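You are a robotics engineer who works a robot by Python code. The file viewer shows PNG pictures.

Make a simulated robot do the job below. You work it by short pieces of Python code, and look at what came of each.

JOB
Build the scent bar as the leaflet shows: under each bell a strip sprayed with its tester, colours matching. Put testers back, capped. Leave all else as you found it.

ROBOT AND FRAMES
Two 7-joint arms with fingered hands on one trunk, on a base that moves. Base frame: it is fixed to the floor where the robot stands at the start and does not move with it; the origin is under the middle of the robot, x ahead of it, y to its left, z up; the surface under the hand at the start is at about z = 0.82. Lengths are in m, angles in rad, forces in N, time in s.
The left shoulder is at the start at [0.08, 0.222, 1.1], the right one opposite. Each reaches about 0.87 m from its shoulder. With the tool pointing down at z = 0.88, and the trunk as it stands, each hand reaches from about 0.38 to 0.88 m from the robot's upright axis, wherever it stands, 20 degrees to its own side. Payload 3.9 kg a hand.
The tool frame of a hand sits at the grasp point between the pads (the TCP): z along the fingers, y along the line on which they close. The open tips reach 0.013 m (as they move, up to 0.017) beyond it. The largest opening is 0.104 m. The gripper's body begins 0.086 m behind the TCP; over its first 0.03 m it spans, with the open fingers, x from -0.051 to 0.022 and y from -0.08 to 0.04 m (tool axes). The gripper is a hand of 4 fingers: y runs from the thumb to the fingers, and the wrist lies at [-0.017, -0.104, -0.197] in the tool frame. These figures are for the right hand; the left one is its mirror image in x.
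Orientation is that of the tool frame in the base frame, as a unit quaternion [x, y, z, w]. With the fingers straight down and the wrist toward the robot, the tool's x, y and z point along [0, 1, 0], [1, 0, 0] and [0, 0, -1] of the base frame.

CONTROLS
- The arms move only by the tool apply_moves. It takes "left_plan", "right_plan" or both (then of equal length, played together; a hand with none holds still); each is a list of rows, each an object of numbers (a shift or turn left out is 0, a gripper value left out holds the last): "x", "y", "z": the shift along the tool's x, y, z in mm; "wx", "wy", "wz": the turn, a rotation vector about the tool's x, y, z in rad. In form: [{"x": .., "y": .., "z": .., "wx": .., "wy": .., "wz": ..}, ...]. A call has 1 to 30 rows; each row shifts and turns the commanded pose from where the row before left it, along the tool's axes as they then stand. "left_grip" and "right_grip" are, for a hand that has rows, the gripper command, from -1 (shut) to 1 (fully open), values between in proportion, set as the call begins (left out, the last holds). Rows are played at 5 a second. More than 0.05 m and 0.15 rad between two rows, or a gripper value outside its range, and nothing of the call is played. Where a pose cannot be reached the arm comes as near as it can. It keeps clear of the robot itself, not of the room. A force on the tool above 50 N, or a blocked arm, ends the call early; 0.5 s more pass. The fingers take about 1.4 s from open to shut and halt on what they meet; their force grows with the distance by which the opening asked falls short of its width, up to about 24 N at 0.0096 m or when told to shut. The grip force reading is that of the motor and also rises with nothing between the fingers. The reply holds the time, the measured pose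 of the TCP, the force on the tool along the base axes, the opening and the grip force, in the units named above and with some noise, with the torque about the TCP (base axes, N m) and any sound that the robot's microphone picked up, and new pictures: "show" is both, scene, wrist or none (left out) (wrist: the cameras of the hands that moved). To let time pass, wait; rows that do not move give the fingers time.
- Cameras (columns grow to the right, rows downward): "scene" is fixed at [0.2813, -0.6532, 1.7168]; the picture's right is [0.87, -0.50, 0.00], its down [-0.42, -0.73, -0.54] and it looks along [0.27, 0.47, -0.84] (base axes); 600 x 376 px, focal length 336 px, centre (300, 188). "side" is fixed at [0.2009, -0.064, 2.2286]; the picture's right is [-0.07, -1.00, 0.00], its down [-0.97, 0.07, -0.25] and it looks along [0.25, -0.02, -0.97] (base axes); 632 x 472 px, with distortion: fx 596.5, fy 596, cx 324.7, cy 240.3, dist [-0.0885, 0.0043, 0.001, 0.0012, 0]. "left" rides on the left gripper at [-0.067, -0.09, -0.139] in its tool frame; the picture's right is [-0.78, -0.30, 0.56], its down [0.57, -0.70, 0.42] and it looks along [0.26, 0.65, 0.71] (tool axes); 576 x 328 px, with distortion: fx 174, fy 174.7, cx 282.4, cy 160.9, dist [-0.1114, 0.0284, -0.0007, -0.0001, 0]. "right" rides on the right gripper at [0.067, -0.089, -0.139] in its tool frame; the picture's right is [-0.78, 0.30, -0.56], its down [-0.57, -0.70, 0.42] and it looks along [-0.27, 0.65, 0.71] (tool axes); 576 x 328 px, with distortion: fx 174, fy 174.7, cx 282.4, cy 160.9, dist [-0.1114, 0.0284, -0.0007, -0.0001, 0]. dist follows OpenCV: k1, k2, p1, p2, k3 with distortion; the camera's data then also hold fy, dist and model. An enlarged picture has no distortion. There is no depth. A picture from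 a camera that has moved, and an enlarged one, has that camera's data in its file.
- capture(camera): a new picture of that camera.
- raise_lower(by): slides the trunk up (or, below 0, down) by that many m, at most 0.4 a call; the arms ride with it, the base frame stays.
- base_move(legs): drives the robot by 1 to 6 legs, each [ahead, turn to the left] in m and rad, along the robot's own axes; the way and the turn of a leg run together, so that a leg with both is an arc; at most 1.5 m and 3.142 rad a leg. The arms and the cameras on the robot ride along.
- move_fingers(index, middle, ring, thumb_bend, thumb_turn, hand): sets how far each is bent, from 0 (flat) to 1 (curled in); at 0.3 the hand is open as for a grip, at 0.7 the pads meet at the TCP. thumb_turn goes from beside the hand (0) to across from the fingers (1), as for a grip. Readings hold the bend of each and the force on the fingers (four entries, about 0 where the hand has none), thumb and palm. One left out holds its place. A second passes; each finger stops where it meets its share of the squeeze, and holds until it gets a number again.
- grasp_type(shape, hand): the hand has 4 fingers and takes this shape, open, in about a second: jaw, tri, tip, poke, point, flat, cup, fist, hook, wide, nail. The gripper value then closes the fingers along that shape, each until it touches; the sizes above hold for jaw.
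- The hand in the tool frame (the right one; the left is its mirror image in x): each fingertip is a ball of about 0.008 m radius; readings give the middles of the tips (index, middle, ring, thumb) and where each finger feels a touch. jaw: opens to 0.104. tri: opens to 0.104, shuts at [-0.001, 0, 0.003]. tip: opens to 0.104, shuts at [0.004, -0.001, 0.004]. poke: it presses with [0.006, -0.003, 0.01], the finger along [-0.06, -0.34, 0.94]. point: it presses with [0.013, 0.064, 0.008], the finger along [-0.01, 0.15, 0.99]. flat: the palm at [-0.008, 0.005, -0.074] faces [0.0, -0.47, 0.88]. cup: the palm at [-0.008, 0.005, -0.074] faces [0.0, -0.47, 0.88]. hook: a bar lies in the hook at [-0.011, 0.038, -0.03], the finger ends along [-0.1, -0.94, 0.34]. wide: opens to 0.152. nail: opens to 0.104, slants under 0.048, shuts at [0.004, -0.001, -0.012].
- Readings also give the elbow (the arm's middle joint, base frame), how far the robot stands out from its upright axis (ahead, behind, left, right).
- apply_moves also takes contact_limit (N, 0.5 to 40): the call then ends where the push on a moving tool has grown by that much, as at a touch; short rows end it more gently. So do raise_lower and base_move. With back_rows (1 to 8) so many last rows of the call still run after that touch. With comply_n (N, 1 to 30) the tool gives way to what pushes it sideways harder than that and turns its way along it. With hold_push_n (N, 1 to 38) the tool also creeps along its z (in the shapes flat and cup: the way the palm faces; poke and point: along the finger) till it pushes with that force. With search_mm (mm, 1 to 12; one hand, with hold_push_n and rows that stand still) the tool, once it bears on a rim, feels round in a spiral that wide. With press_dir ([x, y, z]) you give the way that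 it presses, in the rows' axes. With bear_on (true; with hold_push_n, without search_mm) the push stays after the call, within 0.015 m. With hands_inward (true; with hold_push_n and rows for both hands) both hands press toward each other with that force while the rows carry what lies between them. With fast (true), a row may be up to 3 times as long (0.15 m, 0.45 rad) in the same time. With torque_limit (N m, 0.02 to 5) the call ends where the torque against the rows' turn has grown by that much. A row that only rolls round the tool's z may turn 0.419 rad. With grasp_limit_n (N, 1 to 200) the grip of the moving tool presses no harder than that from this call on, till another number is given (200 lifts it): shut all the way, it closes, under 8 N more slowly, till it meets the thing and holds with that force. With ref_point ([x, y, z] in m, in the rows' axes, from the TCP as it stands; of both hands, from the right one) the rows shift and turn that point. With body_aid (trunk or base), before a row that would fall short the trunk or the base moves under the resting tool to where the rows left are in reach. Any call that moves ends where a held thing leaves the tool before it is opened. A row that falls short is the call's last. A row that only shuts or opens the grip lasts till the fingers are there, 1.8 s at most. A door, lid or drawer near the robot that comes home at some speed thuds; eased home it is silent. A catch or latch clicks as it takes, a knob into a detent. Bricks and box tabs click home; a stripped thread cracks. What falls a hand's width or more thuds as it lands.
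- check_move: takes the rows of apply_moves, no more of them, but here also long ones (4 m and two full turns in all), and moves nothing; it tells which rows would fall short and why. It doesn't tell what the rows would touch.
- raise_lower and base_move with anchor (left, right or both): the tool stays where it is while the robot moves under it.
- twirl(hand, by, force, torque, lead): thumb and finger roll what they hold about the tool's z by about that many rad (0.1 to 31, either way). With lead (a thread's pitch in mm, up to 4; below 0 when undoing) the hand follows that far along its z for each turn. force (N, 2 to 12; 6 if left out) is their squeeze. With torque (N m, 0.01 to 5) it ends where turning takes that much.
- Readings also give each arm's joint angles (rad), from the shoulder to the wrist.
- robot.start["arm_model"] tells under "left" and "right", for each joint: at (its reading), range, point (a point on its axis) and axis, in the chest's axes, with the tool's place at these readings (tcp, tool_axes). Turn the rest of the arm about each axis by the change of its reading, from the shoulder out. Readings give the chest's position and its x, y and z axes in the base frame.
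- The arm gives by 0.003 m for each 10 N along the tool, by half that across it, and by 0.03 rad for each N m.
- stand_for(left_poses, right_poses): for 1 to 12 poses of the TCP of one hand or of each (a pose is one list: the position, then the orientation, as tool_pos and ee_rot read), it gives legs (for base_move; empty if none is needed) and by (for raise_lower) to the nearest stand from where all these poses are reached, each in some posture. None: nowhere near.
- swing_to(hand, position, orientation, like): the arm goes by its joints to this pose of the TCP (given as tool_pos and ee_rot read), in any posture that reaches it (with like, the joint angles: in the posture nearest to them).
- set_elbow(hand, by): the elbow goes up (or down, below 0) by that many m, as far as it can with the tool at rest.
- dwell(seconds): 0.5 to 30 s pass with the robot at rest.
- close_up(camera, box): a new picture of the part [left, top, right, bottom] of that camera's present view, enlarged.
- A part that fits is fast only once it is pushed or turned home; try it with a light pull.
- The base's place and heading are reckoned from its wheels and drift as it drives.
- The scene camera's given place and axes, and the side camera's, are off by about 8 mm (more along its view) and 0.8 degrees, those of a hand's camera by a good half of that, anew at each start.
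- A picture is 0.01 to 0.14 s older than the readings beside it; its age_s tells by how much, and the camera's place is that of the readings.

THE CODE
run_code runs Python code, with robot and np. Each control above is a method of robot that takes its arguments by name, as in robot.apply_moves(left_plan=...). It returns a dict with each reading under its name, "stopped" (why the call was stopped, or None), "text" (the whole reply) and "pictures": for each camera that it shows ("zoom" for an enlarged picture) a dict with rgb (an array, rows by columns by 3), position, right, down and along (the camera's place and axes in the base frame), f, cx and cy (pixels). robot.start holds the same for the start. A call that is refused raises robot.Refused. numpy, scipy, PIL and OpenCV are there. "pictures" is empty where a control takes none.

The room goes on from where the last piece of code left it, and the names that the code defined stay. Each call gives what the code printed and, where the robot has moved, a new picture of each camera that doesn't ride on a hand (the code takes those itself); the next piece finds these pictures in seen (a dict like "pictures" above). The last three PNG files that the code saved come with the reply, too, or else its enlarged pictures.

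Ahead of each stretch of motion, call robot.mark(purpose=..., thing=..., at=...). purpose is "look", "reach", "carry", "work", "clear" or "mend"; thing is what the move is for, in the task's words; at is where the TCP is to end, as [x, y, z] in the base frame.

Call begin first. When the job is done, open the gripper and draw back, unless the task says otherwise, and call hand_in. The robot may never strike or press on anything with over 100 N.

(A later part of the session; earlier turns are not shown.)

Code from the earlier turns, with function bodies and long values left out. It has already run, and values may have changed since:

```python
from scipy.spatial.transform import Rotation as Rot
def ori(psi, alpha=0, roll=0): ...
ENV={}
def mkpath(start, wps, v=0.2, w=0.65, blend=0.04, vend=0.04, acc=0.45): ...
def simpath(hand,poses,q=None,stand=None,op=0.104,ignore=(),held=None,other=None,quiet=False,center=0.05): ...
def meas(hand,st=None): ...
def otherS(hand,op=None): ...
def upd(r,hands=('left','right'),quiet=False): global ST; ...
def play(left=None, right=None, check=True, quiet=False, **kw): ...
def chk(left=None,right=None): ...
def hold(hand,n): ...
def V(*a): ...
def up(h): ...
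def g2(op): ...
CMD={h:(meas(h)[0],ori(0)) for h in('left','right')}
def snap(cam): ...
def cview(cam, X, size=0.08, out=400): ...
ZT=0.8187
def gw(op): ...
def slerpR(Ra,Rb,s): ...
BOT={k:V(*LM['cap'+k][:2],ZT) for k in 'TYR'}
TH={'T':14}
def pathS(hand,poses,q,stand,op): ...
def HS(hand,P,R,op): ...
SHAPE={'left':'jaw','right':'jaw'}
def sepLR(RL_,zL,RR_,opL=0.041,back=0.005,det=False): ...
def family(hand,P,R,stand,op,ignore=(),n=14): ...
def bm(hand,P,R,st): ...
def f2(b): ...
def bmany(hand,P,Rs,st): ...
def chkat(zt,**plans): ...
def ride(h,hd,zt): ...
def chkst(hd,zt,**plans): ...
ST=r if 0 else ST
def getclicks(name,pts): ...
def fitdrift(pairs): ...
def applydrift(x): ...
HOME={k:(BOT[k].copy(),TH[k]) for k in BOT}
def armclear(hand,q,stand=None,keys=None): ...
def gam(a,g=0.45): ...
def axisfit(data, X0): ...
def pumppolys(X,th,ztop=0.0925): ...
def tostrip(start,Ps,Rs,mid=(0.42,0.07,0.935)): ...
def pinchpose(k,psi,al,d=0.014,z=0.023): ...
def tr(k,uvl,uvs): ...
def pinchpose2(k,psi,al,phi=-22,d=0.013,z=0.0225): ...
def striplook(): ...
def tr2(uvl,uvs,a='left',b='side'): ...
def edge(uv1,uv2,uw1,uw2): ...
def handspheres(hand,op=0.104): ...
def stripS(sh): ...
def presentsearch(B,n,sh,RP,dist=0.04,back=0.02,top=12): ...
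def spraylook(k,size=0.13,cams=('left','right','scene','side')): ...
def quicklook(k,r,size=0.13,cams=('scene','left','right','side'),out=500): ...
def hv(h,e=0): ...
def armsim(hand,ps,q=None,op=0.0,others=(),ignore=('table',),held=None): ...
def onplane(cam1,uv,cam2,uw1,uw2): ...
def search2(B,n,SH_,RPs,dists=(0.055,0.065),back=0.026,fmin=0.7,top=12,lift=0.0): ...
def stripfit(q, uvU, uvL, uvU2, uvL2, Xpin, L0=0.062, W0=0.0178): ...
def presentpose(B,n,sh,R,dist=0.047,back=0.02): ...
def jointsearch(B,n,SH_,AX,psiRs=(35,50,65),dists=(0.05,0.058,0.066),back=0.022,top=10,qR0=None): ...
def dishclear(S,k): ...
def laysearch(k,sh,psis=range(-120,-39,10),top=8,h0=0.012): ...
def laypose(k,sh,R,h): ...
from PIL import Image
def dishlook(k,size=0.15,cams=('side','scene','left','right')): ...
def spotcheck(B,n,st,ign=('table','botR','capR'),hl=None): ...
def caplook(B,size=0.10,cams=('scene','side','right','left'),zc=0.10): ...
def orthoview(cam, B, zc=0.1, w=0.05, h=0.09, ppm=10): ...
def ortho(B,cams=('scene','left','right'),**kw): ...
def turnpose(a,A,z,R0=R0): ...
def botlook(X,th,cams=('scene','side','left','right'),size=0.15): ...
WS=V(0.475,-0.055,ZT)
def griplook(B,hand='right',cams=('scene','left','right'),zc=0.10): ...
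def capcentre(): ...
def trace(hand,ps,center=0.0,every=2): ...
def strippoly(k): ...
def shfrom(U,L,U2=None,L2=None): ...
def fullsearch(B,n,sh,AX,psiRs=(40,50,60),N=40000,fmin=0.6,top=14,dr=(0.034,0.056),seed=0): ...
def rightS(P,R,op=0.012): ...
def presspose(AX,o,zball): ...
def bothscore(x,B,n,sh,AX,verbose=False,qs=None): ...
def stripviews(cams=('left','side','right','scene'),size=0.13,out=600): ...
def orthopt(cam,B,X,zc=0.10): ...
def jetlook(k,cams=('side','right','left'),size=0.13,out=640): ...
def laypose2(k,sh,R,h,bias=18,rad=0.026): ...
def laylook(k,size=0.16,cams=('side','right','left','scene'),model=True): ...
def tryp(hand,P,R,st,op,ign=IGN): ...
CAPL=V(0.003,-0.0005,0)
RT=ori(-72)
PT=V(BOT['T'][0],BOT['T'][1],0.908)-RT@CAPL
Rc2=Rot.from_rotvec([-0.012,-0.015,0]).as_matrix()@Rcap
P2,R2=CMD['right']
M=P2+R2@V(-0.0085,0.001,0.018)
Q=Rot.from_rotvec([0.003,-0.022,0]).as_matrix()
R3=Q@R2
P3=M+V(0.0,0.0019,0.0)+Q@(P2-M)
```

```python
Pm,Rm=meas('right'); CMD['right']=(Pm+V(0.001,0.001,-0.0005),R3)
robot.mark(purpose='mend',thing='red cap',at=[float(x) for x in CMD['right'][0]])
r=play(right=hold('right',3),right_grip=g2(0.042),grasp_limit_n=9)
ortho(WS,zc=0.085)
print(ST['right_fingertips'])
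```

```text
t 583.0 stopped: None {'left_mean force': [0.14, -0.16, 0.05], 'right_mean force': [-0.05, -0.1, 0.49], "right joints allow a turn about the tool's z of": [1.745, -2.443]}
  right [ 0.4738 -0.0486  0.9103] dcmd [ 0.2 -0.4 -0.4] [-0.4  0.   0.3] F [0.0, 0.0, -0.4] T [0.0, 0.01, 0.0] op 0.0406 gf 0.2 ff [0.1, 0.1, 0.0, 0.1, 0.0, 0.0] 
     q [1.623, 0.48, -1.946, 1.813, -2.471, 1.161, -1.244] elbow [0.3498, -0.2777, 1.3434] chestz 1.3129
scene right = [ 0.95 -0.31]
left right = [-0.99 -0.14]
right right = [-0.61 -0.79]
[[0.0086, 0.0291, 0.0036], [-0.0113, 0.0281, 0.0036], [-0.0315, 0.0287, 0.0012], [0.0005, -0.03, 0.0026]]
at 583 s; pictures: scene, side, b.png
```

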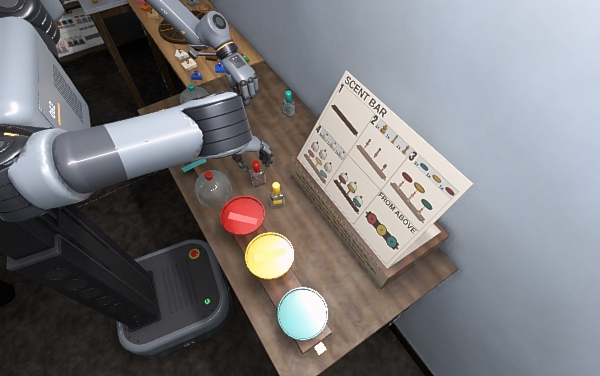

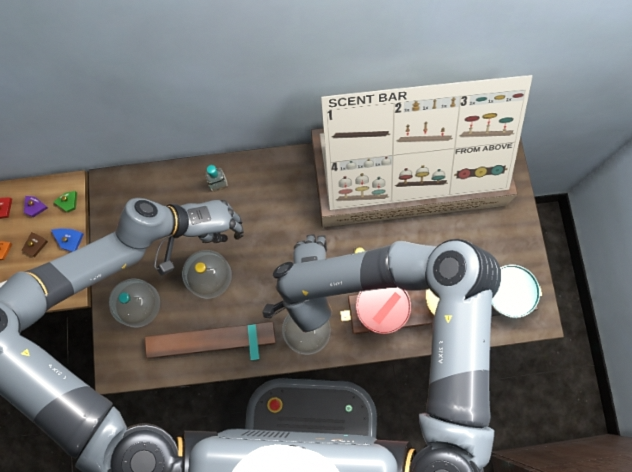

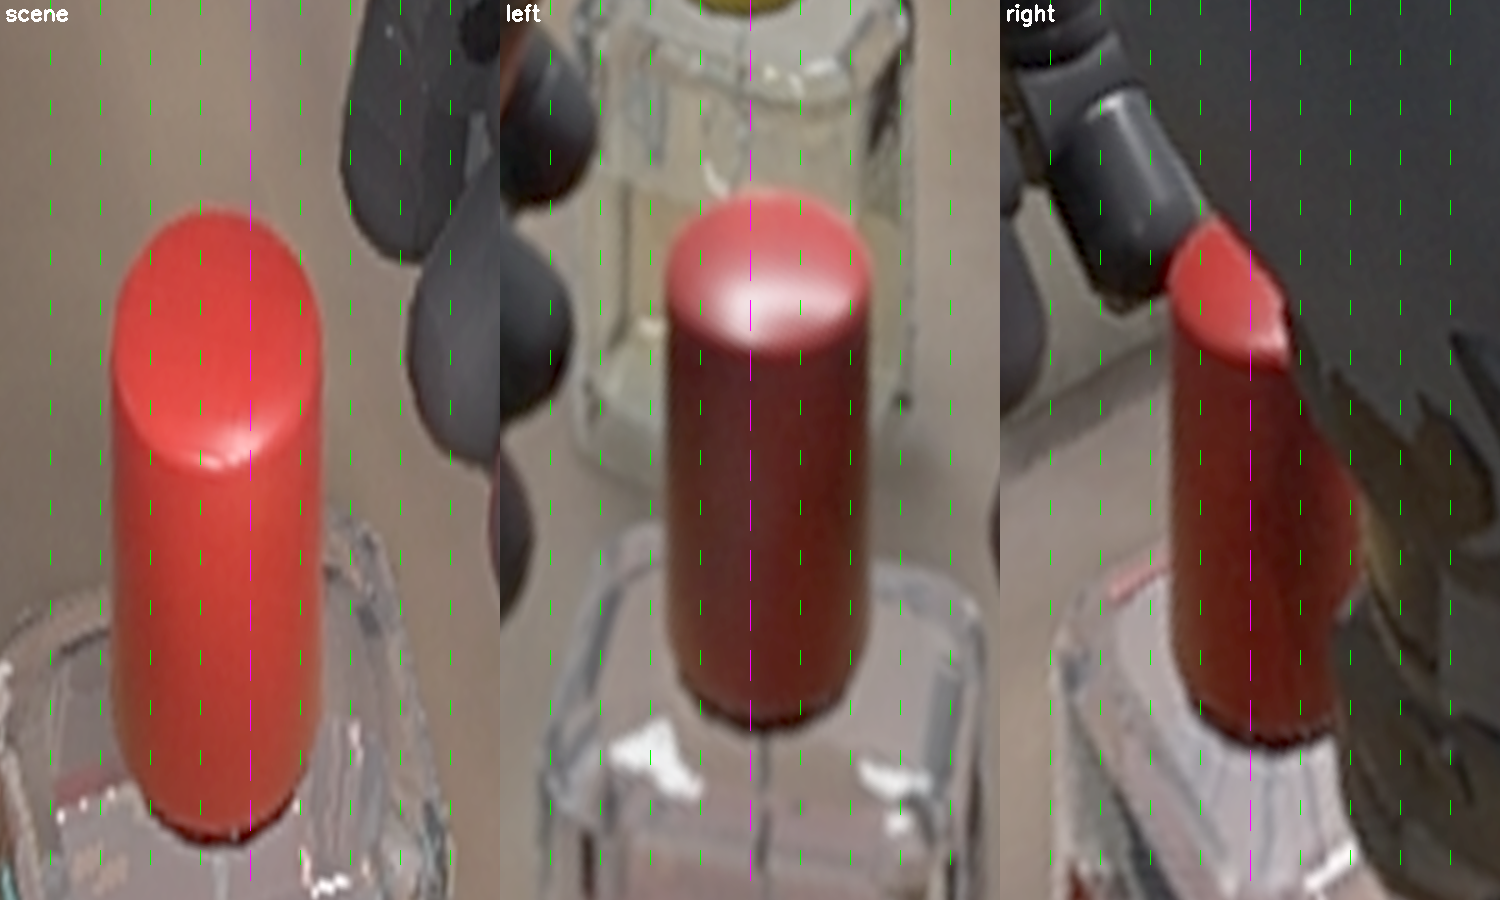

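```python
CAPOFF=V(-0.001,-0.0008,0); Rw=ori(2)
PG=V(0.4752,-0.0563,0.9095)-Rw@CAPOFF
r=play(right=mkpath(CMD['right'],[(PG,Rw)],v=0.05,w=0.4))
r=play(right=hold('right',1),right_grip=-1,grasp_limit_n=9)
print(ST['right_fingertips'])
ortho(WS,zc=0.085)
```

```text
t 584.0 stopped: None {"right joints allow a turn about the tool's z of": [5.411, -2.443]}
  right [ 0.4768 -0.0541  0.9096] dcmd [0.8 1.2 0.1] [-0.2 -0.2  0.1] F [0.1, 0.4, -0.2] T [0.01, 0.04, -0.01] op 0.0407 gf 0.0 ff [0.1, 0.0, 0.0, 0.0, 0.1, 0.0] 
     q [1.602, 0.609, -1.939, 1.824, -2.431, 0.953, -1.276] elbow [0.3444, -0.3157, 1.3485] chestz 1.3129
t 585.5 stopped: None {'left_mean force': [0.08, 0.05, 0.12], 'right_mean force': [-0.02, 0.01, 0.09], 'right_touch': [None, [-0.0082, 0.0069, 0.005], None, [0.0008, -0.0119, 0.0034]], "right joints allow a turn about the tool's z of": [5.411, -2.443]}
  right [ 0.4773 -0.0542  0.91  ] dcmd [1.3 1.1 0.5] [-0.2 -0.2  0.1] F [0.2, 0.5, 0.5] T [0.02, 0.0, -0.03] op 0.0142 gf 4.9 ff [0.0, 1.2, 0.0, 0.0, 0.9, 0.0] 
     q [1.602, 0.609, -1.939, 1.824, -2.431, 0.953, -1.276] elbow [0.3426, -0.316, 1.3487] chestz 1.3129
[[0.0083, 0.0137, 0.0043], [-0.0107, 0.0126, 0.0038], [-0.0295, 0.0063, 0.0017], [0.0, -0.0203, 0.0028]]
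scene right = [ 0.95 -0.31]
left right = [-0.99 -0.14]
right right = [-0.54 -0.84]
at 585 s; pictures: scene, side, b.png
```

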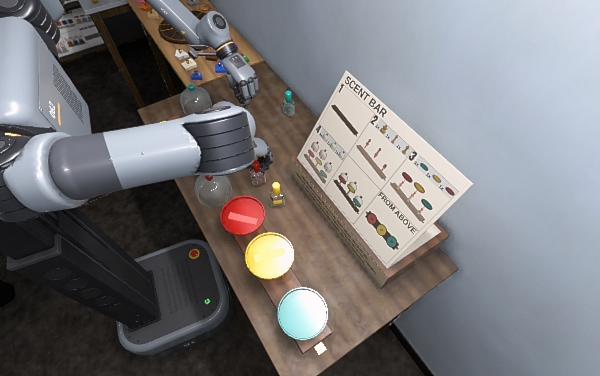

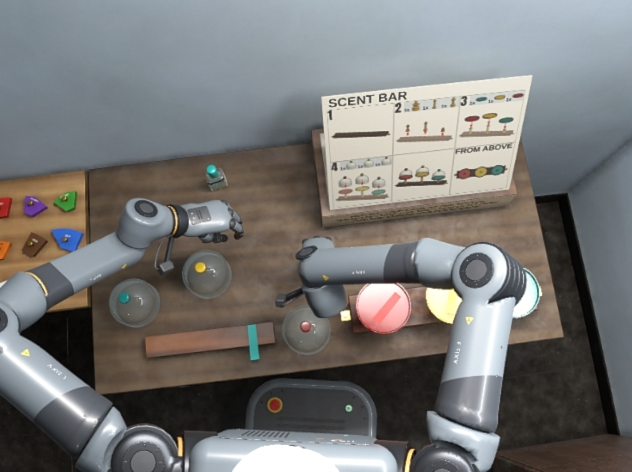

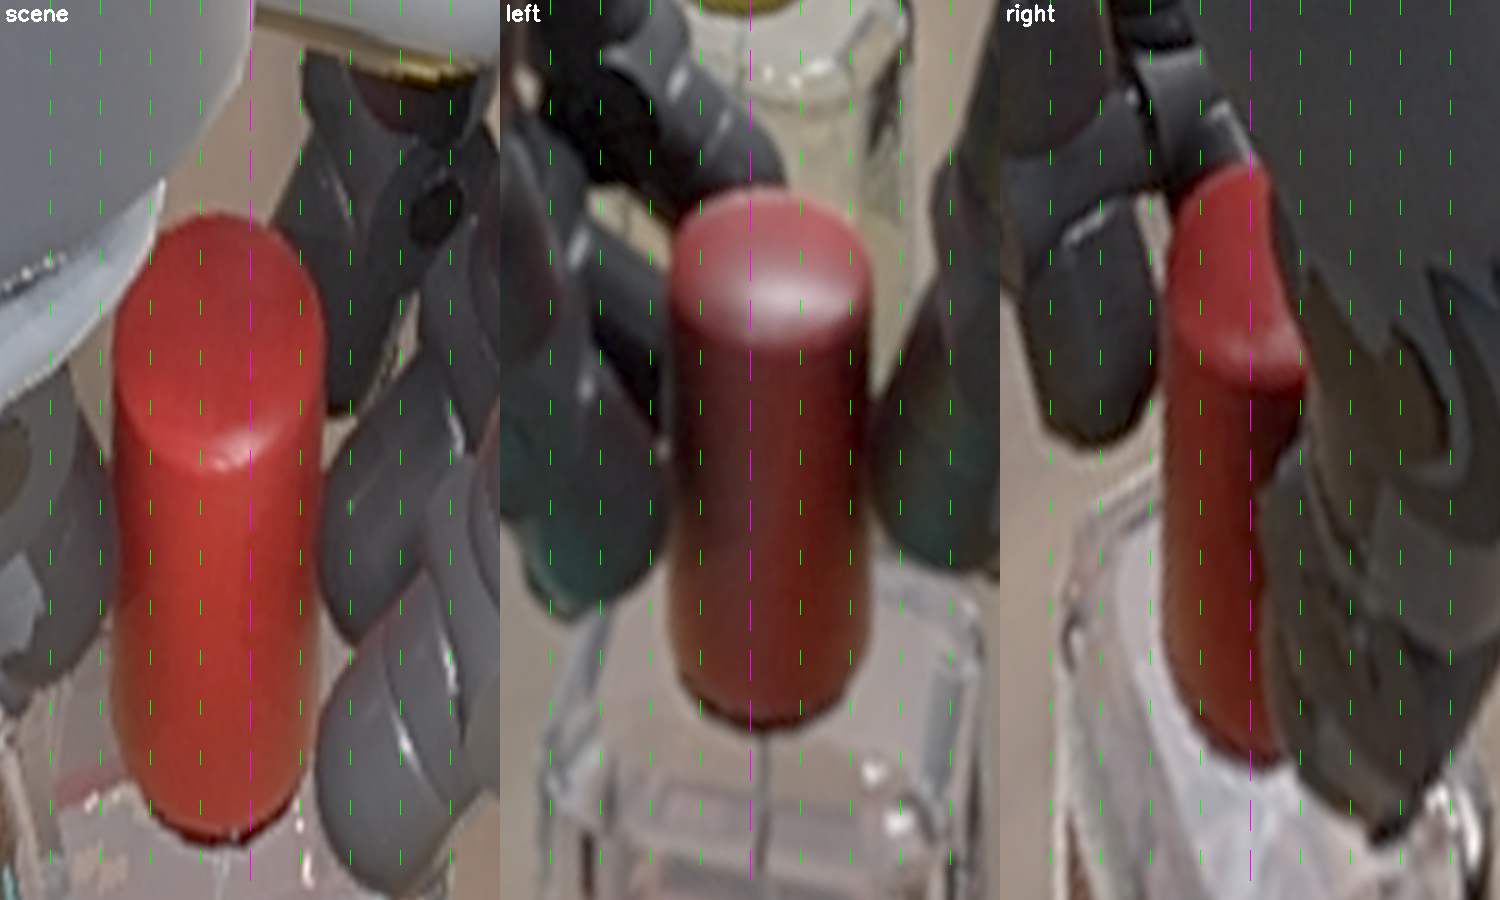

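```python
PG2=PG+V(-0.0008,-0.0008,0)
r=play(right=[(PG2,Rw)]*2+[(PG2-up(z),Rw) for z in (0.002,0.004,0.006,0.008)],right_grip=-1,grasp_limit_n=10,contact_limit=14)
print(ST['right_fingertips'])
ortho(WS,zc=0.085)
```

```text
t 587.0 stopped: None {'right_touch': [[0.0043, 0.0079, 0.0032], [-0.0089, 0.0088, 0.0032], None, [0.0004, -0.0104, 0.0017]], "right joints allow a turn about the tool's z of": [5.76, -2.443], 'heard': 'snap'}
  right [ 0.4742 -0.0558  0.9053] dcmd [-1.   0.3  3.8] [-0.2 -0.6  0.1] F [-1.4, 0.4, 9.3] T [0.02, -0.03, 0.05] op 0.0151 gf 10.2 ff [6.1, 4.3, 0.0, 0.0, 10.6, 0.0] 
     q [1.592, 0.604, -1.943, 1.819, -2.449, 0.953, -1.269] elbow [0.3429, -0.3149, 1.3465] chestz 1.3135
[[0.0084, 0.0117, 0.0027], [-0.0103, 0.0142, 0.0034], [-0.0297, 0.0077, 0.0006], [-0.0004, -0.0158, 0.0029]]
scene right = [ 0.95 -0.31]
left right = [-0.99 -0.14]
right right = [-0.51 -0.86]
at 587 s; pictures: scene, side, b.png
```

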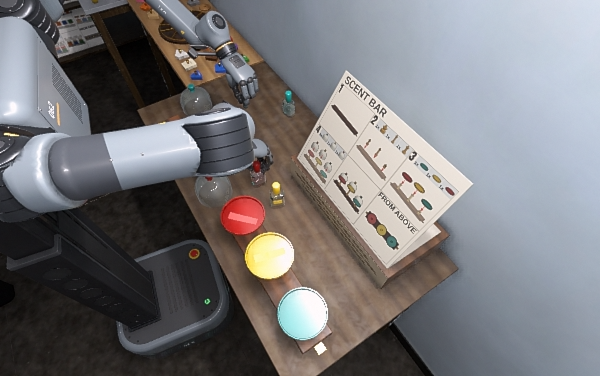

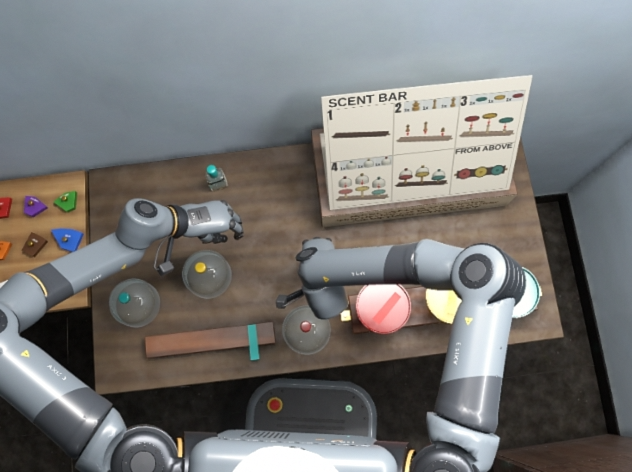

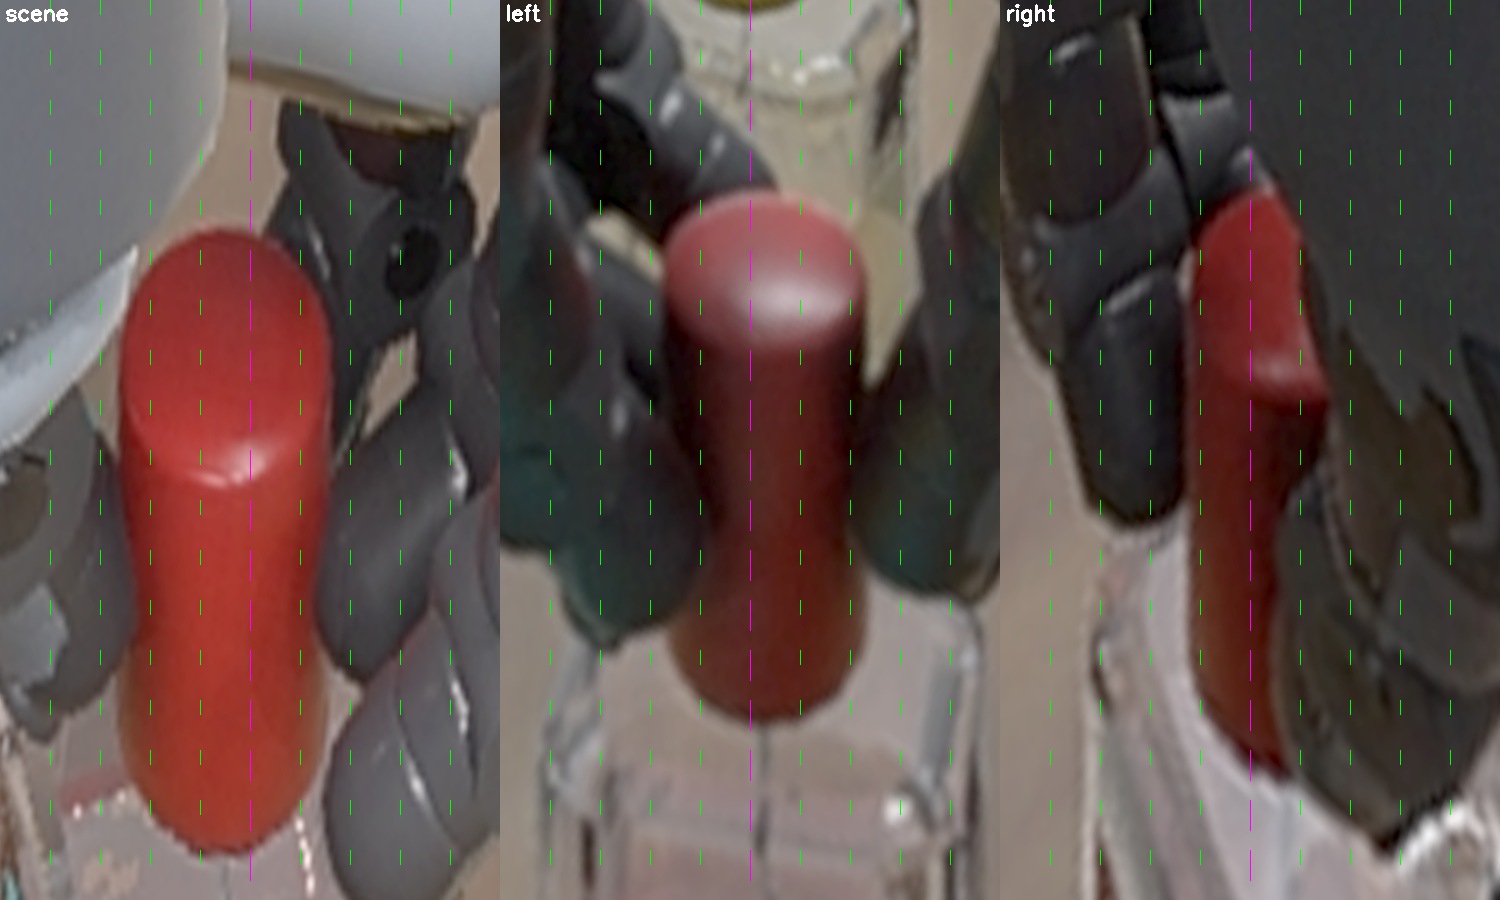

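```python
P0,R0=CMD['right']; Rc=ori(-11); PR=V(HOME['R'][0][0],HOME['R'][0][1],0.907)-Rc@V(-0.0025,-0.0005,0)+V(0.002,0,0)
robot.mark(purpose='carry',thing='red tester',at=[float(x) for x in PR])
r=play(right=[(P0+up(z),R0) for z in (0.005,0.012,0.022,0.035)])
r=robot.grasp_type(shape='tri',hand='left'); upd(r); SHAPE['left']='tri'
botlook(WS,83,cams=('scene','left','right'),size=0.2)
pr=mkpath(CMD['right'],[(P0+V(0.005,-0.03,0.135),R0),(PR+V(-0.005,0.06,0.125),Rc),(PR+up(0.04),Rc),(PR+up(0.004),Rc)],v=0.18,blend=0.03)
held=(np.array([V(-0.0025,0,z) for z in (0.035,0.05,0.066)]),np.full(3,0.026))
simpath('right',pr,op=0.01,center=0,ignore=('botR','capR','table'),held=held)
pl=mkpath(CMD['left'],[(PT+V(-0.03,-0.01,0.08),RT),(PT+up(0.028),RT)],v=0.15,blend=0.03)
simpath('left',pl,op=0.06,center=0.02); chk(left=pl,right=pr)
```

```text
t 588.2 stopped: None {'right_touch': [[0.0039, 0.0096, 0.004], [-0.008, 0.0099, 0.0045], None, [0.0, -0.009, 0.003]], "right joints allow a turn about the tool's z of": [5.76, -2.618]}
  right [ 0.4751 -0.0548  0.9357] dcmd [-0.1  1.3 -0.8] [-0.3 -0.3  0.1] F [-0.4, 0.9, 0.1] T [0.04, 0.0, 0.0] op 0.012 gf 10.1 ff [5.0, 3.9, 0.0, 0.0, 7.5, 0.1] 
     q [1.656, 0.656, -1.922, 1.876, -2.375, 0.963, -1.304] elbow [0.3367, -0.326, 1.371] chestz 1.3114
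t 589.3 stopped: None {'right_touch': [[0.0039, 0.0083, 0.0039], [-0.0081, 0.0105, 0.0044], None, [-0.0001, -0.0105, 0.0027]]}
  left [0.5294 0.1186 0.9981] dcmd [-0.6 -1.4 -1.9] [ 0.2 -0.  -0.1] F [0.6, 0.5, 0.0] T [0.01, -0.01, 0.05] op 0.0937 gf 0.0 ff [0.1, 0.0, 0.0, 0.1, 0.0, 0.0] 
     q [1.531, 1.382, -2.196, 1.843, 0.044, 0.417, 1.292] elbow [0.2932, 0.4278, 1.3783] chestz 1.3115
  right [ 0.4751 -0.0547  0.9354] dcmd [-0.1  1.4 -1.1] [-0.3 -0.3  0.1] F [-0.1, 1.1, 0.3] T [-0.02, 0.01, 0.0] op 0.0126 gf 10.2 ff [5.7, 4.3, 0.1, 0.0, 8.6, 0.1] 
     q [1.656, 0.654, -1.923, 1.876, -2.375, 0.963, -1.304] elbow [0.336, -0.3229, 1.3672] chestz 1.3115
right rows 15 ikerr 0.000 margin 0.38 self 0.122 dq 0.09 elbowz 1.38 [(25, 'capY', 5, 'held')] q [ 1.54  1.28 -2.14  1.67 -2.33  0.43 -1.69]
left rows 9 ikerr 0.000 margin 0.37 self 0.144 dq 0.15 elbowz 1.28 [(23, 'capT', 8, 'hand')] q [ 1.3   0.83 -2.08  0.76 -0.03  0.85  1.43]
check: every row is in reach
at 593 s; pictures: scene, side, b.png
```

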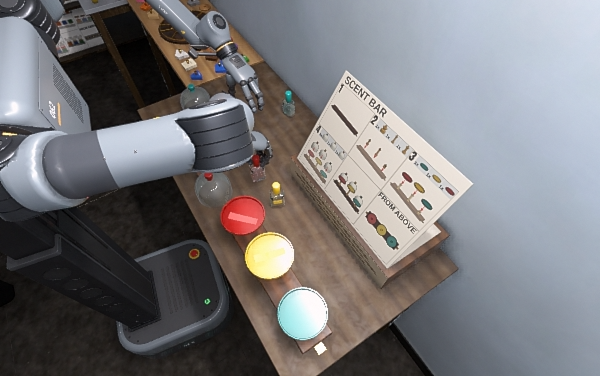

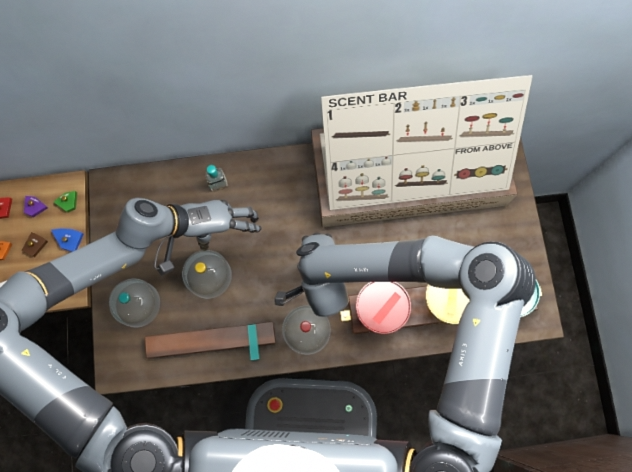

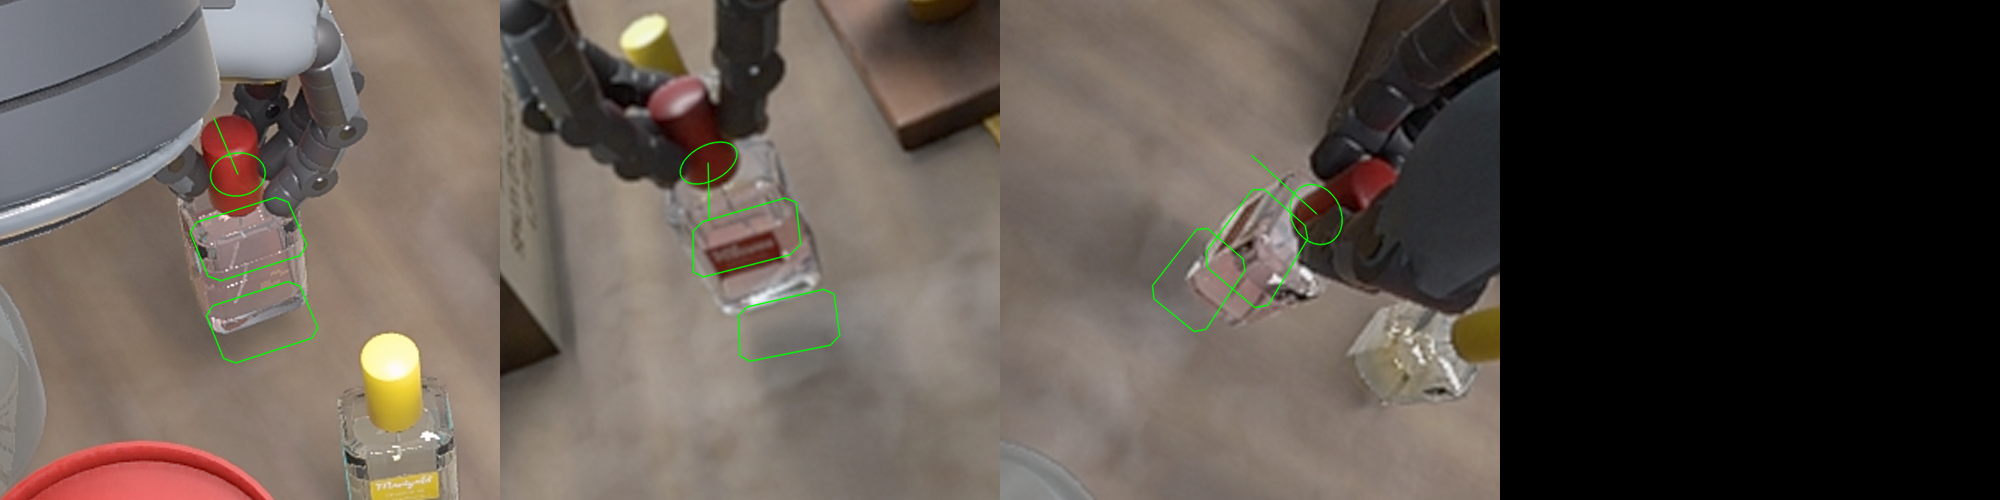

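```python
r=play(right=pr,left=pl,left_grip=g2(0.044))
botlook(HOME['R'][0],70,cams=('scene','right'),size=0.15); Image.open('b.png').save('a.png')
for c in ('scene','left','side'): snap(c)
Image.fromarray(np.hstack([orthoview(c,BOT['T'],zc=0.10,w=0.07,h=0.09) for c in ('scene','left')])).save('b.png')
Pm,Rm=meas('left'); T=Pm+np.array(ST['left_fingertips'])@Rm.T; print(Pm+Rm@CAPL)
for c in ('scene','left'):
    for nm,X in zip(('index','middle','ring','thumb'),T): o=orthopt(c,BOT['T'],X); print(c,nm,(round(350+o[0]*10),round(450-o[1]*10)))
```

```text
t 598.6 stopped: None {'right_touch': [[0.0028, 0.0095, 0.0031], [-0.008, 0.0104, 0.0023], None, [-0.001, -0.0101, 0.0033]], "left joints allow a turn about the tool's z of": [0.175, -2.967], "right joints allow a turn about the tool's z of": [5.585, -1.745]}
  left [0.7022 0.1714 0.9351] dcmd [-1.3 -0.1 -0.9] [-0.   0.1 -0.1] F [-0.6, 0.6, 0.0] T [-0.01, -0.02, 0.01] op 0.0442 gf 0.0 ff [0.0, 0.0, 0.1, 0.0, 0.0, 0.0] 
     q [1.33, 0.819, -2.162, 0.782, 0.049, 0.834, 1.393] elbow [0.3803, 0.3181, 1.2886] chestz 1.3141
  right [ 0.525  -0.3761  0.9114] dcmd [3.  1.  0.4] [-0.4 -0.4  0.3] F [-0.9, 0.0, -1.1] T [-0.04, 0.01, 0.01] op 0.0127 gf 10.0 ff [5.2, 5.1, 0.1, 0.0, 8.1, 0.0] 
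     q [1.508, 1.283, -2.101, 1.676, -2.349, 0.449, -1.7] elbow [0.2217, -0.4673, 1.3741] chestz 1.3141
scene right = [ 0.89 -0.45]
left right = [-0.56 -0.83]
[0.7049 0.1728 0.9351]
scene index (461, 589)
scene middle (614, 466)
scene ring (482, -430)
scene thumb (104, 157)
left index (602, 164)
left middle (452, 42)
left ring (124, -328)
left thumb (141, 768)
at 599 s; pictures: scene, side, a.png, b.png
```

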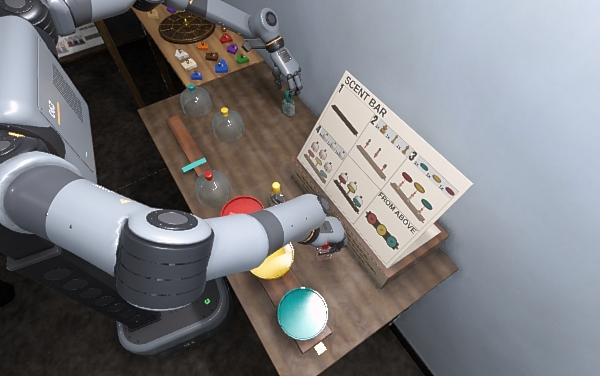

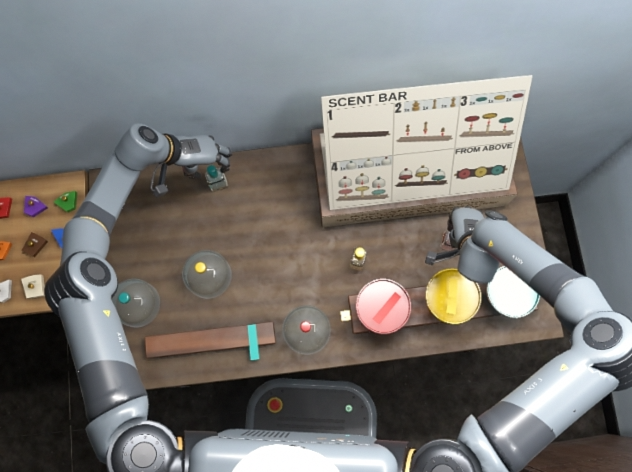

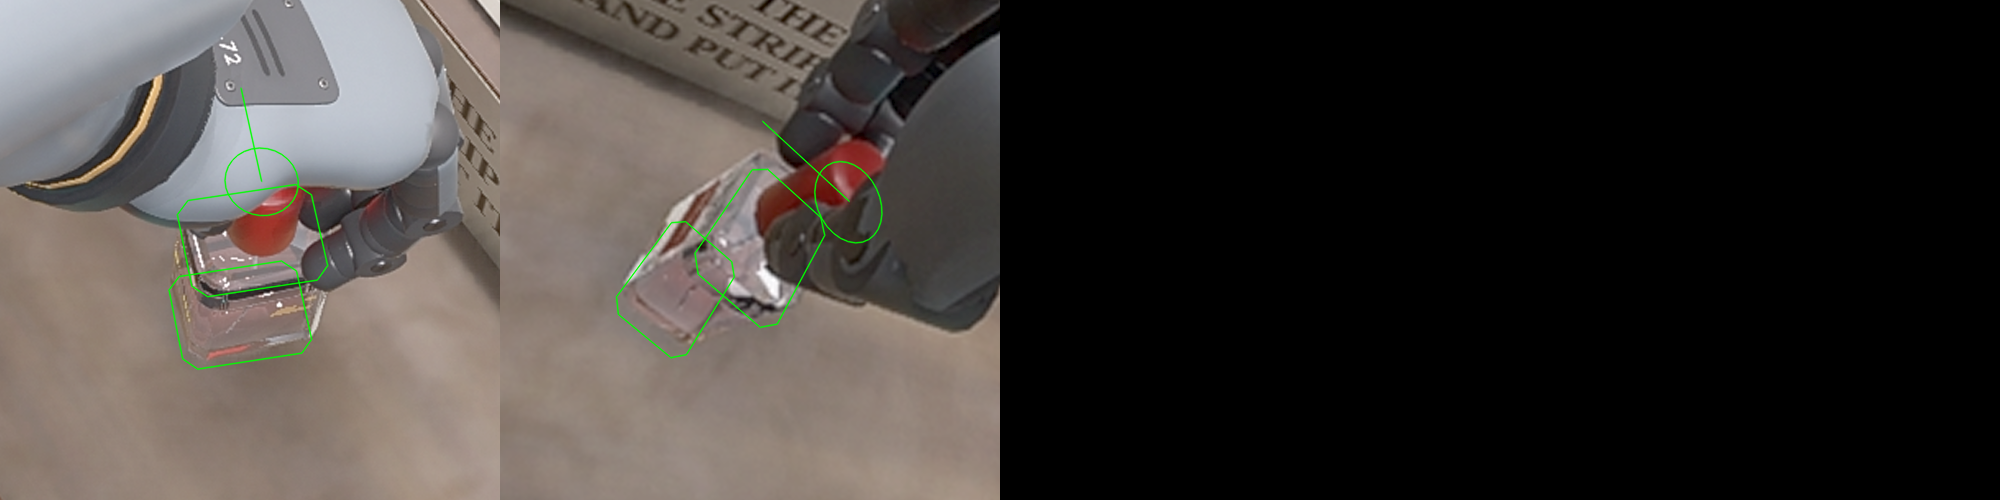

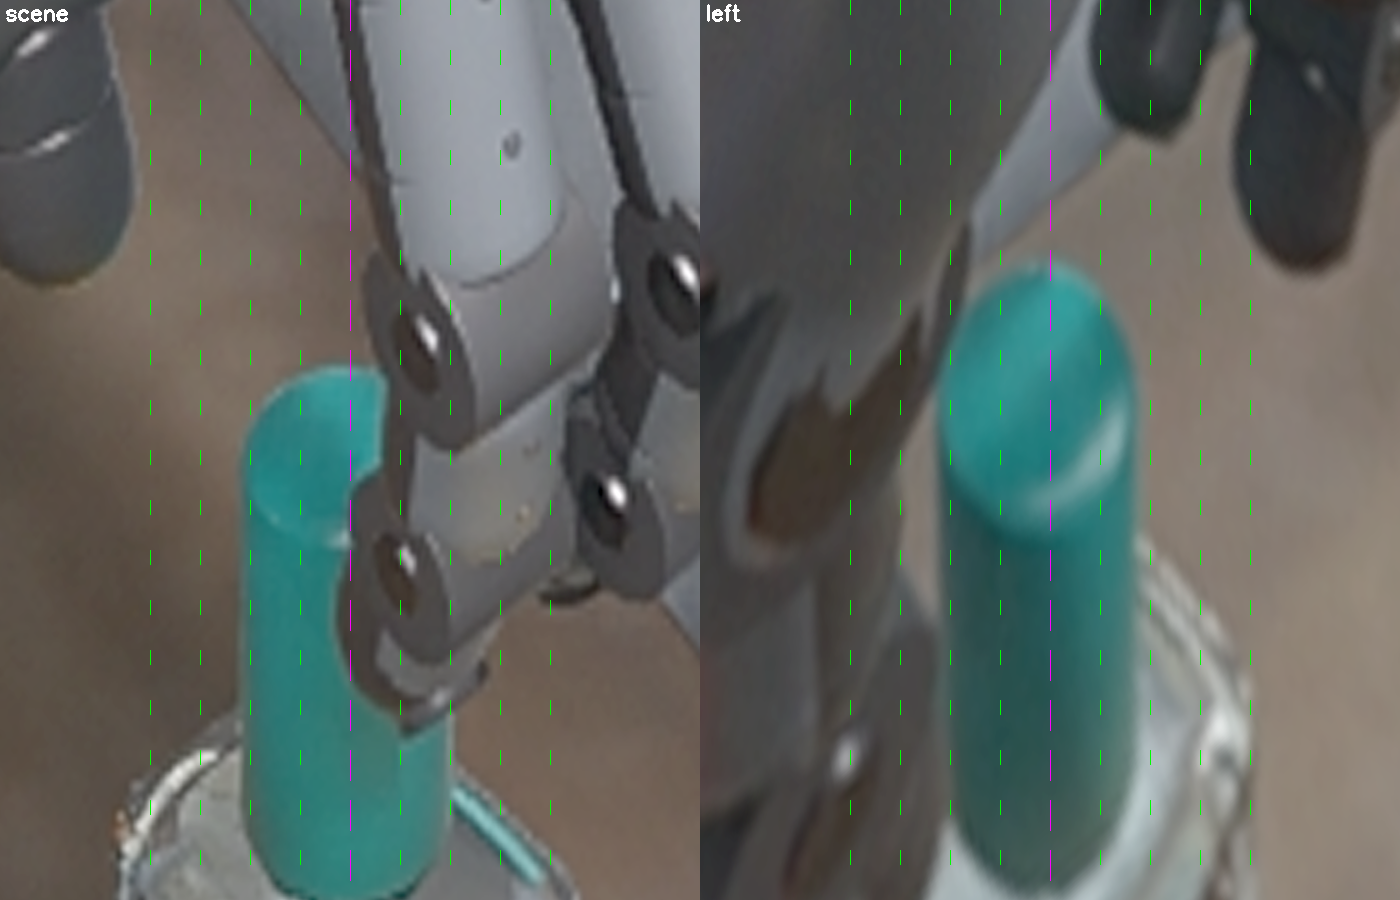

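```python
P0,R0=CMD['right']
r=play(right=[(P0+V(-0.001,0,-z),R0) for z in (0.002,0.004,0.006,0.008)],contact_limit=2.5)
Pm,Rm=meas('right'); CMD['right']=(V(P0[0]-0.001,P0[1],Pm[2]-0.0003),R0)
CAPL=V(0.0015,-0.0005,0); PT2=V(BOT['T'][0],BOT['T'][1],0.9105)-RT@CAPL+V(0.0052,-0.0014,0)
robot.mark(purpose='reach',thing='teal tester',at=[float(x) for x in PT2])
pl=mkpath(CMD['left'],[(PT2+up(0.018),RT),(PT2,RT)],v=0.05,vend=0.03,blend=0.006)
r=play(left=pl,right=hold('right',2),right_grip=g2(0.042))
BOT['R']=HOME['R'][0].copy(); TH['R']=70
ENV['botR']=('cyl',BOT['R'][:2].copy(),0.025,ZT,0.8817); ENV['capR']=('cyl',BOT['R'][:2].copy(),0.0105,ZT,0.9184)
botlook(HOME['R'][0],70,cams=('scene','right'),size=0.15); Image.open('b.png').save('a.png')
for c in ('scene','left','side'): snap(c)
Image.fromarray(np.hstack([orthoview(c,BOT['T'],zc=0.10,w=0.09,h=0.09) for c in ('scene','left')]+[cview('side',BOT['T']+up(0.095),0.11,900)['rgb']])).save('b.png')
```

```text
t 600.5 stopped: stopped in row 4 (right hand): the force on the tool changed by as much as was asked; the commanded pose now lies on the row's line, as far along as the tool got {'right_touch': [[0.0031, 0.0074, 0.0042], [-0.0081, 0.0095, 0.0033], None, [-0.0013, -0.0104, 0.0031]], "right joints allow a turn about the tool's z of": [5.585, -1.745], 'stopped in row 4 (right hand)': "the force on the tool changed by as much as was asked; the commanded pose now lies on the row's line, as far along as the tool got"}
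  right [ 0.5218 -0.3774  0.9072] dcmd [ 0.8 -0.3  4.2] [-0.4 -0.4  0.3] F [-0.3, 0.4, 0.6] T [-0.02, -0.01, 0.0] op 0.0127 gf 10.6 ff [5.0, 5.4, 0.1, 0.0, 8.3, 0.0] 
     q [1.491, 1.279, -2.091, 1.672, -2.372, 0.45, -1.684] elbow [0.2218, -0.4665, 1.3707] chestz 1.3141
t 601.6 stopped: None {"left joints allow a turn about the tool's z of": [0.0, -2.793], "right joints allow a turn about the tool's z of": [5.585, -1.745]}
  left [0.7095 0.1703 0.9107] dcmd [-0.7 -0.3  0.2] [-0.   0.1 -0.1] F [0.9, 0.4, 0.2] T [-0.05, 0.0, -0.02] op 0.0442 gf 0.1 ff [0.0, 0.1, 0.1, 0.1, 0.1, 0.0] 
     q [1.251, 0.717, -2.162, 0.609, 0.093, 0.885, 1.367] elbow [0.3834, 0.2994, 1.2607] chestz 1.3141
  right [ 0.5222 -0.3775  0.9067] dcmd [ 1.2 -0.4 -0.2] [-0.4 -0.4  0.3] F [-0.2, 0.2, -0.7] T [-0.02, 0.0, 0.02] op 0.0336 gf 0.1 ff [0.0, 0.0, 0.1, 0.1, 0.1, 0.0] 
     q [1.491, 1.278, -2.091, 1.672, -2.372, 0.45, -1.684] elbow [0.2218, -0.4665, 1.3707] chestz 1.3141
scene right = [ 0.89 -0.45]
left right = [-0.57 -0.82]
at 602 s; pictures: scene, side, a.png
```

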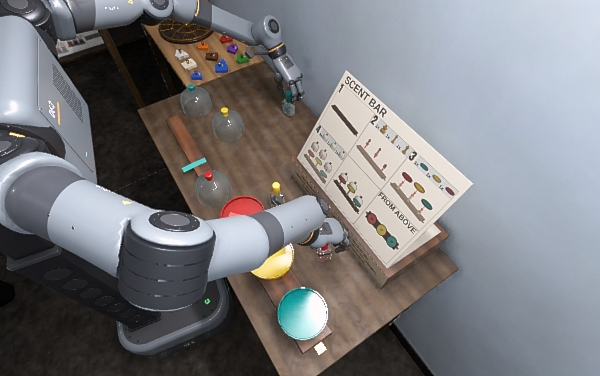

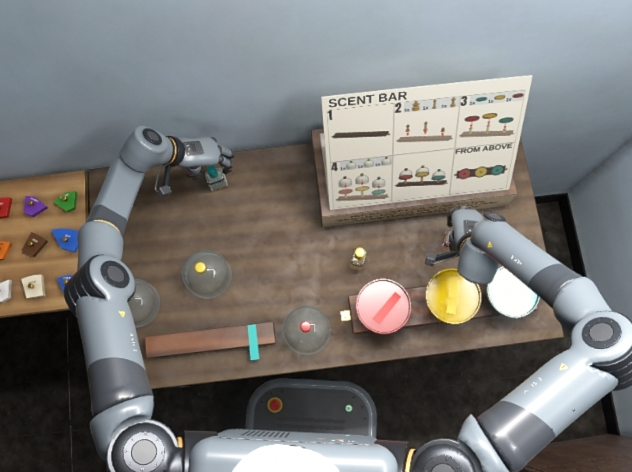

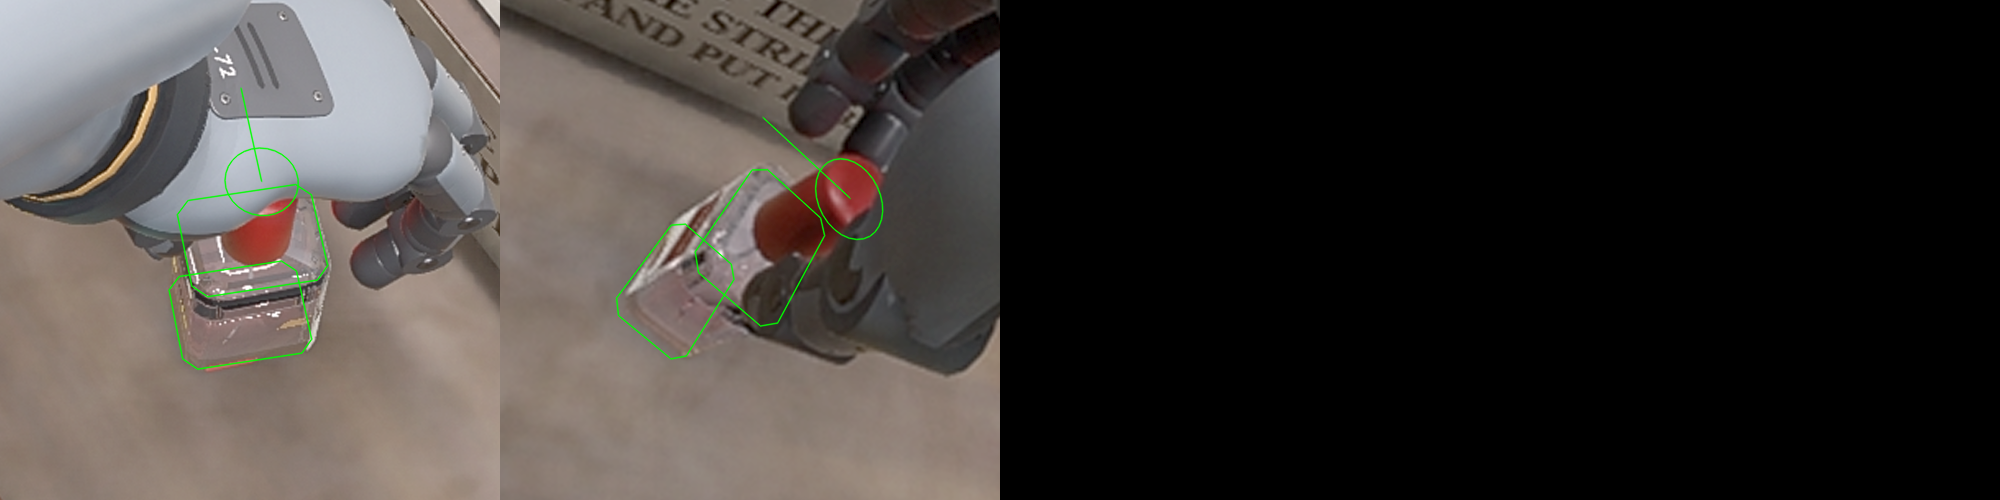

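View b.png

```text
The path b.png is not an absolute path, it should start with `/`. Maybe you meant /b.png?
```

```python
Image.fromarray(np.hstack([orthoview(c,BOT['T'],zc=0.10,w=0.09,h=0.09,ppm=7) for c in ('scene','left')]+[cview('side',BOT['T']+up(0.095),0.11,630)['rgb']])).save('b.png')
```

```text
scene right = [ 0.89 -0.45]
left right = [-0.57 -0.82]
at 602 s; pictures: b.png
```

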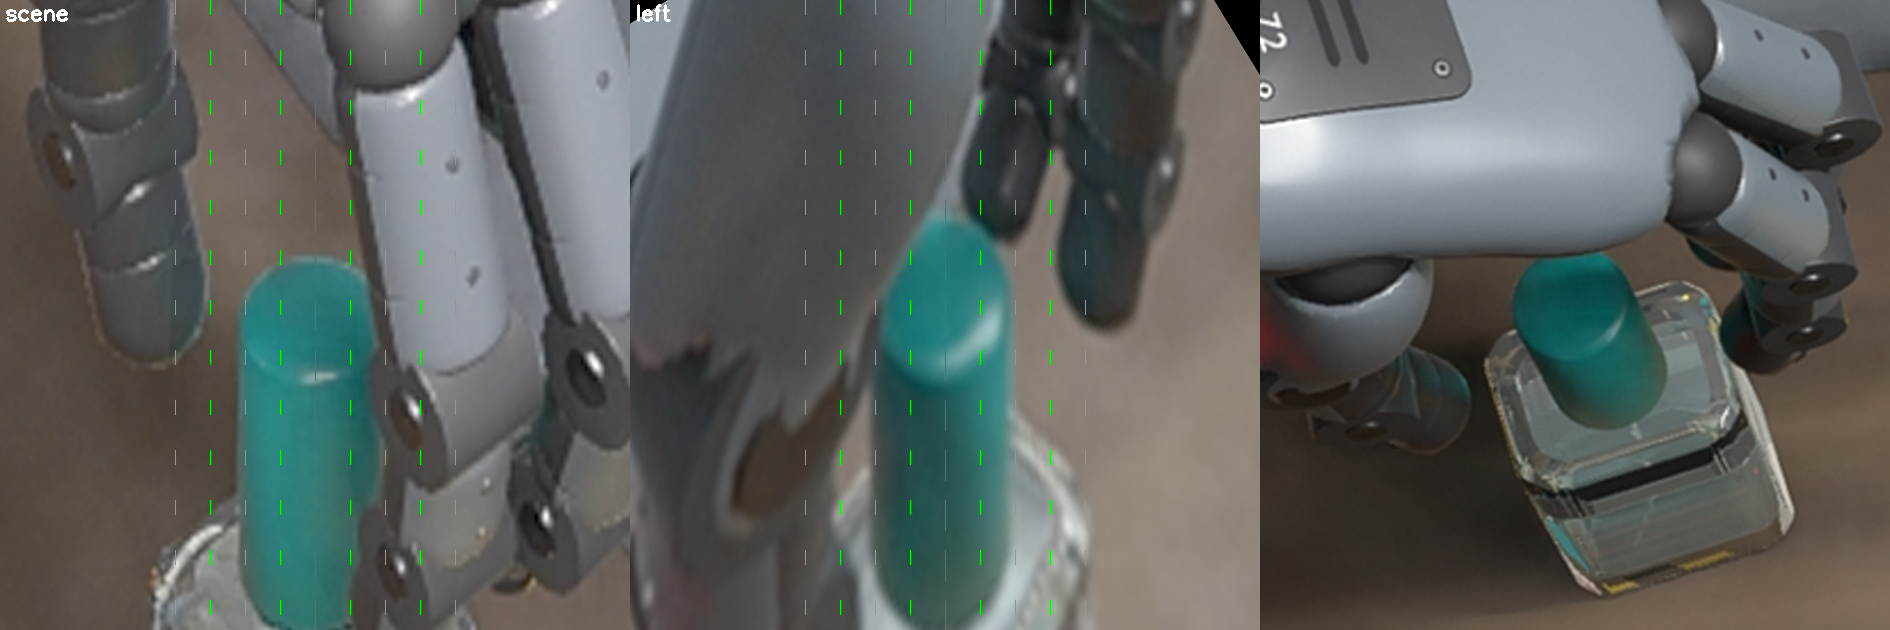

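```python
PT3=PT2+hv(18)*0.002
Q0,S0=CMD['right']
r=play(left=[(PT3,RT)]*6,left_grip=-1,grasp_limit_n=10,right=mkpath(CMD['right'],[(Q0+up(0.055),S0)],v=0.08))
print(ST['left_fingertips'])
RW=ori(-3); PW=V(WS[0],WS[1],0.9095)-RW@CAPL+V(0.002,0,0)
pl=mkpath(CMD['left'],[(PT3+up(0.035),RT),(V(0.59,0.06,0.955),ori(-38)),(PW+up(0.04),RW),(PW+up(0.005),RW)],v=0.16,blend=0.025)
heldL=(np.array([V(0.0015,0,z) for z in (0.035,0.05,0.066)]),np.full(3,0.026))
simpath('left',pl,op=0.012,center=0.02,ignore=('botT','capT','table'),held=heldL,other=otherS('left')); chk(left=pl)
```

```text
t 603.4 stopped: None {'left_mean force': [-0.01, -0.65, 0.74], 'left_touch': [[-0.0063, 0.0071, 0.0037], [0.0059, 0.0068, 0.0049], None, [0.0014, -0.0116, 0.0038]], 'right_mean force': [-0.06, -0.09, 0.23], "left joints allow a turn about the tool's z of": [0.0, -2.793], "right joints allow a turn about the tool's z of": [5.585, -0.175]}
  left [0.7106 0.1706 0.91  ] dcmd [-1.5 -0.6 -0.5] [-0.   0.1 -0.1] F [-0.1, 0.0, -0.4] T [-0.04, 0.0, -0.02] op 0.0123 gf 6.8 ff [4.4, 2.1, 0.0, 0.1, 6.1, 0.0] 
     q [1.243, 0.7, -2.166, 0.572, 0.101, 0.902, 1.367] elbow [0.3791, 0.2936, 1.2544] chestz 1.3141
  right [ 0.5208 -0.3766  0.962 ] dcmd [-0.2  0.5  0.1] [-0.4 -0.4  0.3] F [0.5, 0.2, 0.0] T [-0.01, 0.01, 0.0] op 0.042 gf 0.1 ff [0.0, 0.0, 0.0, 0.0, 0.1, 0.1] 
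     q [1.648, 1.388, -2.154, 1.759, -2.185, 0.473, -1.868] elbow [0.1962, -0.4746, 1.4013] chestz 1.3141
[[-0.0077, 0.0129, 0.0036], [0.0111, 0.0119, 0.0046], [0.03, -0.007, -0.0547], [0.0, -0.0185, 0.0027]]
left rows 14 ikerr 0.000 margin 0.09 self 0.114 dq 0.27 elbowz 1.27 [(29, 'wall', 0, 'hand')] q [ 1.6   0.57 -2.17  2.01  0.54 -1.11  2.35]
check: every row is in reach
at 603 s; pictures: scene, side
```

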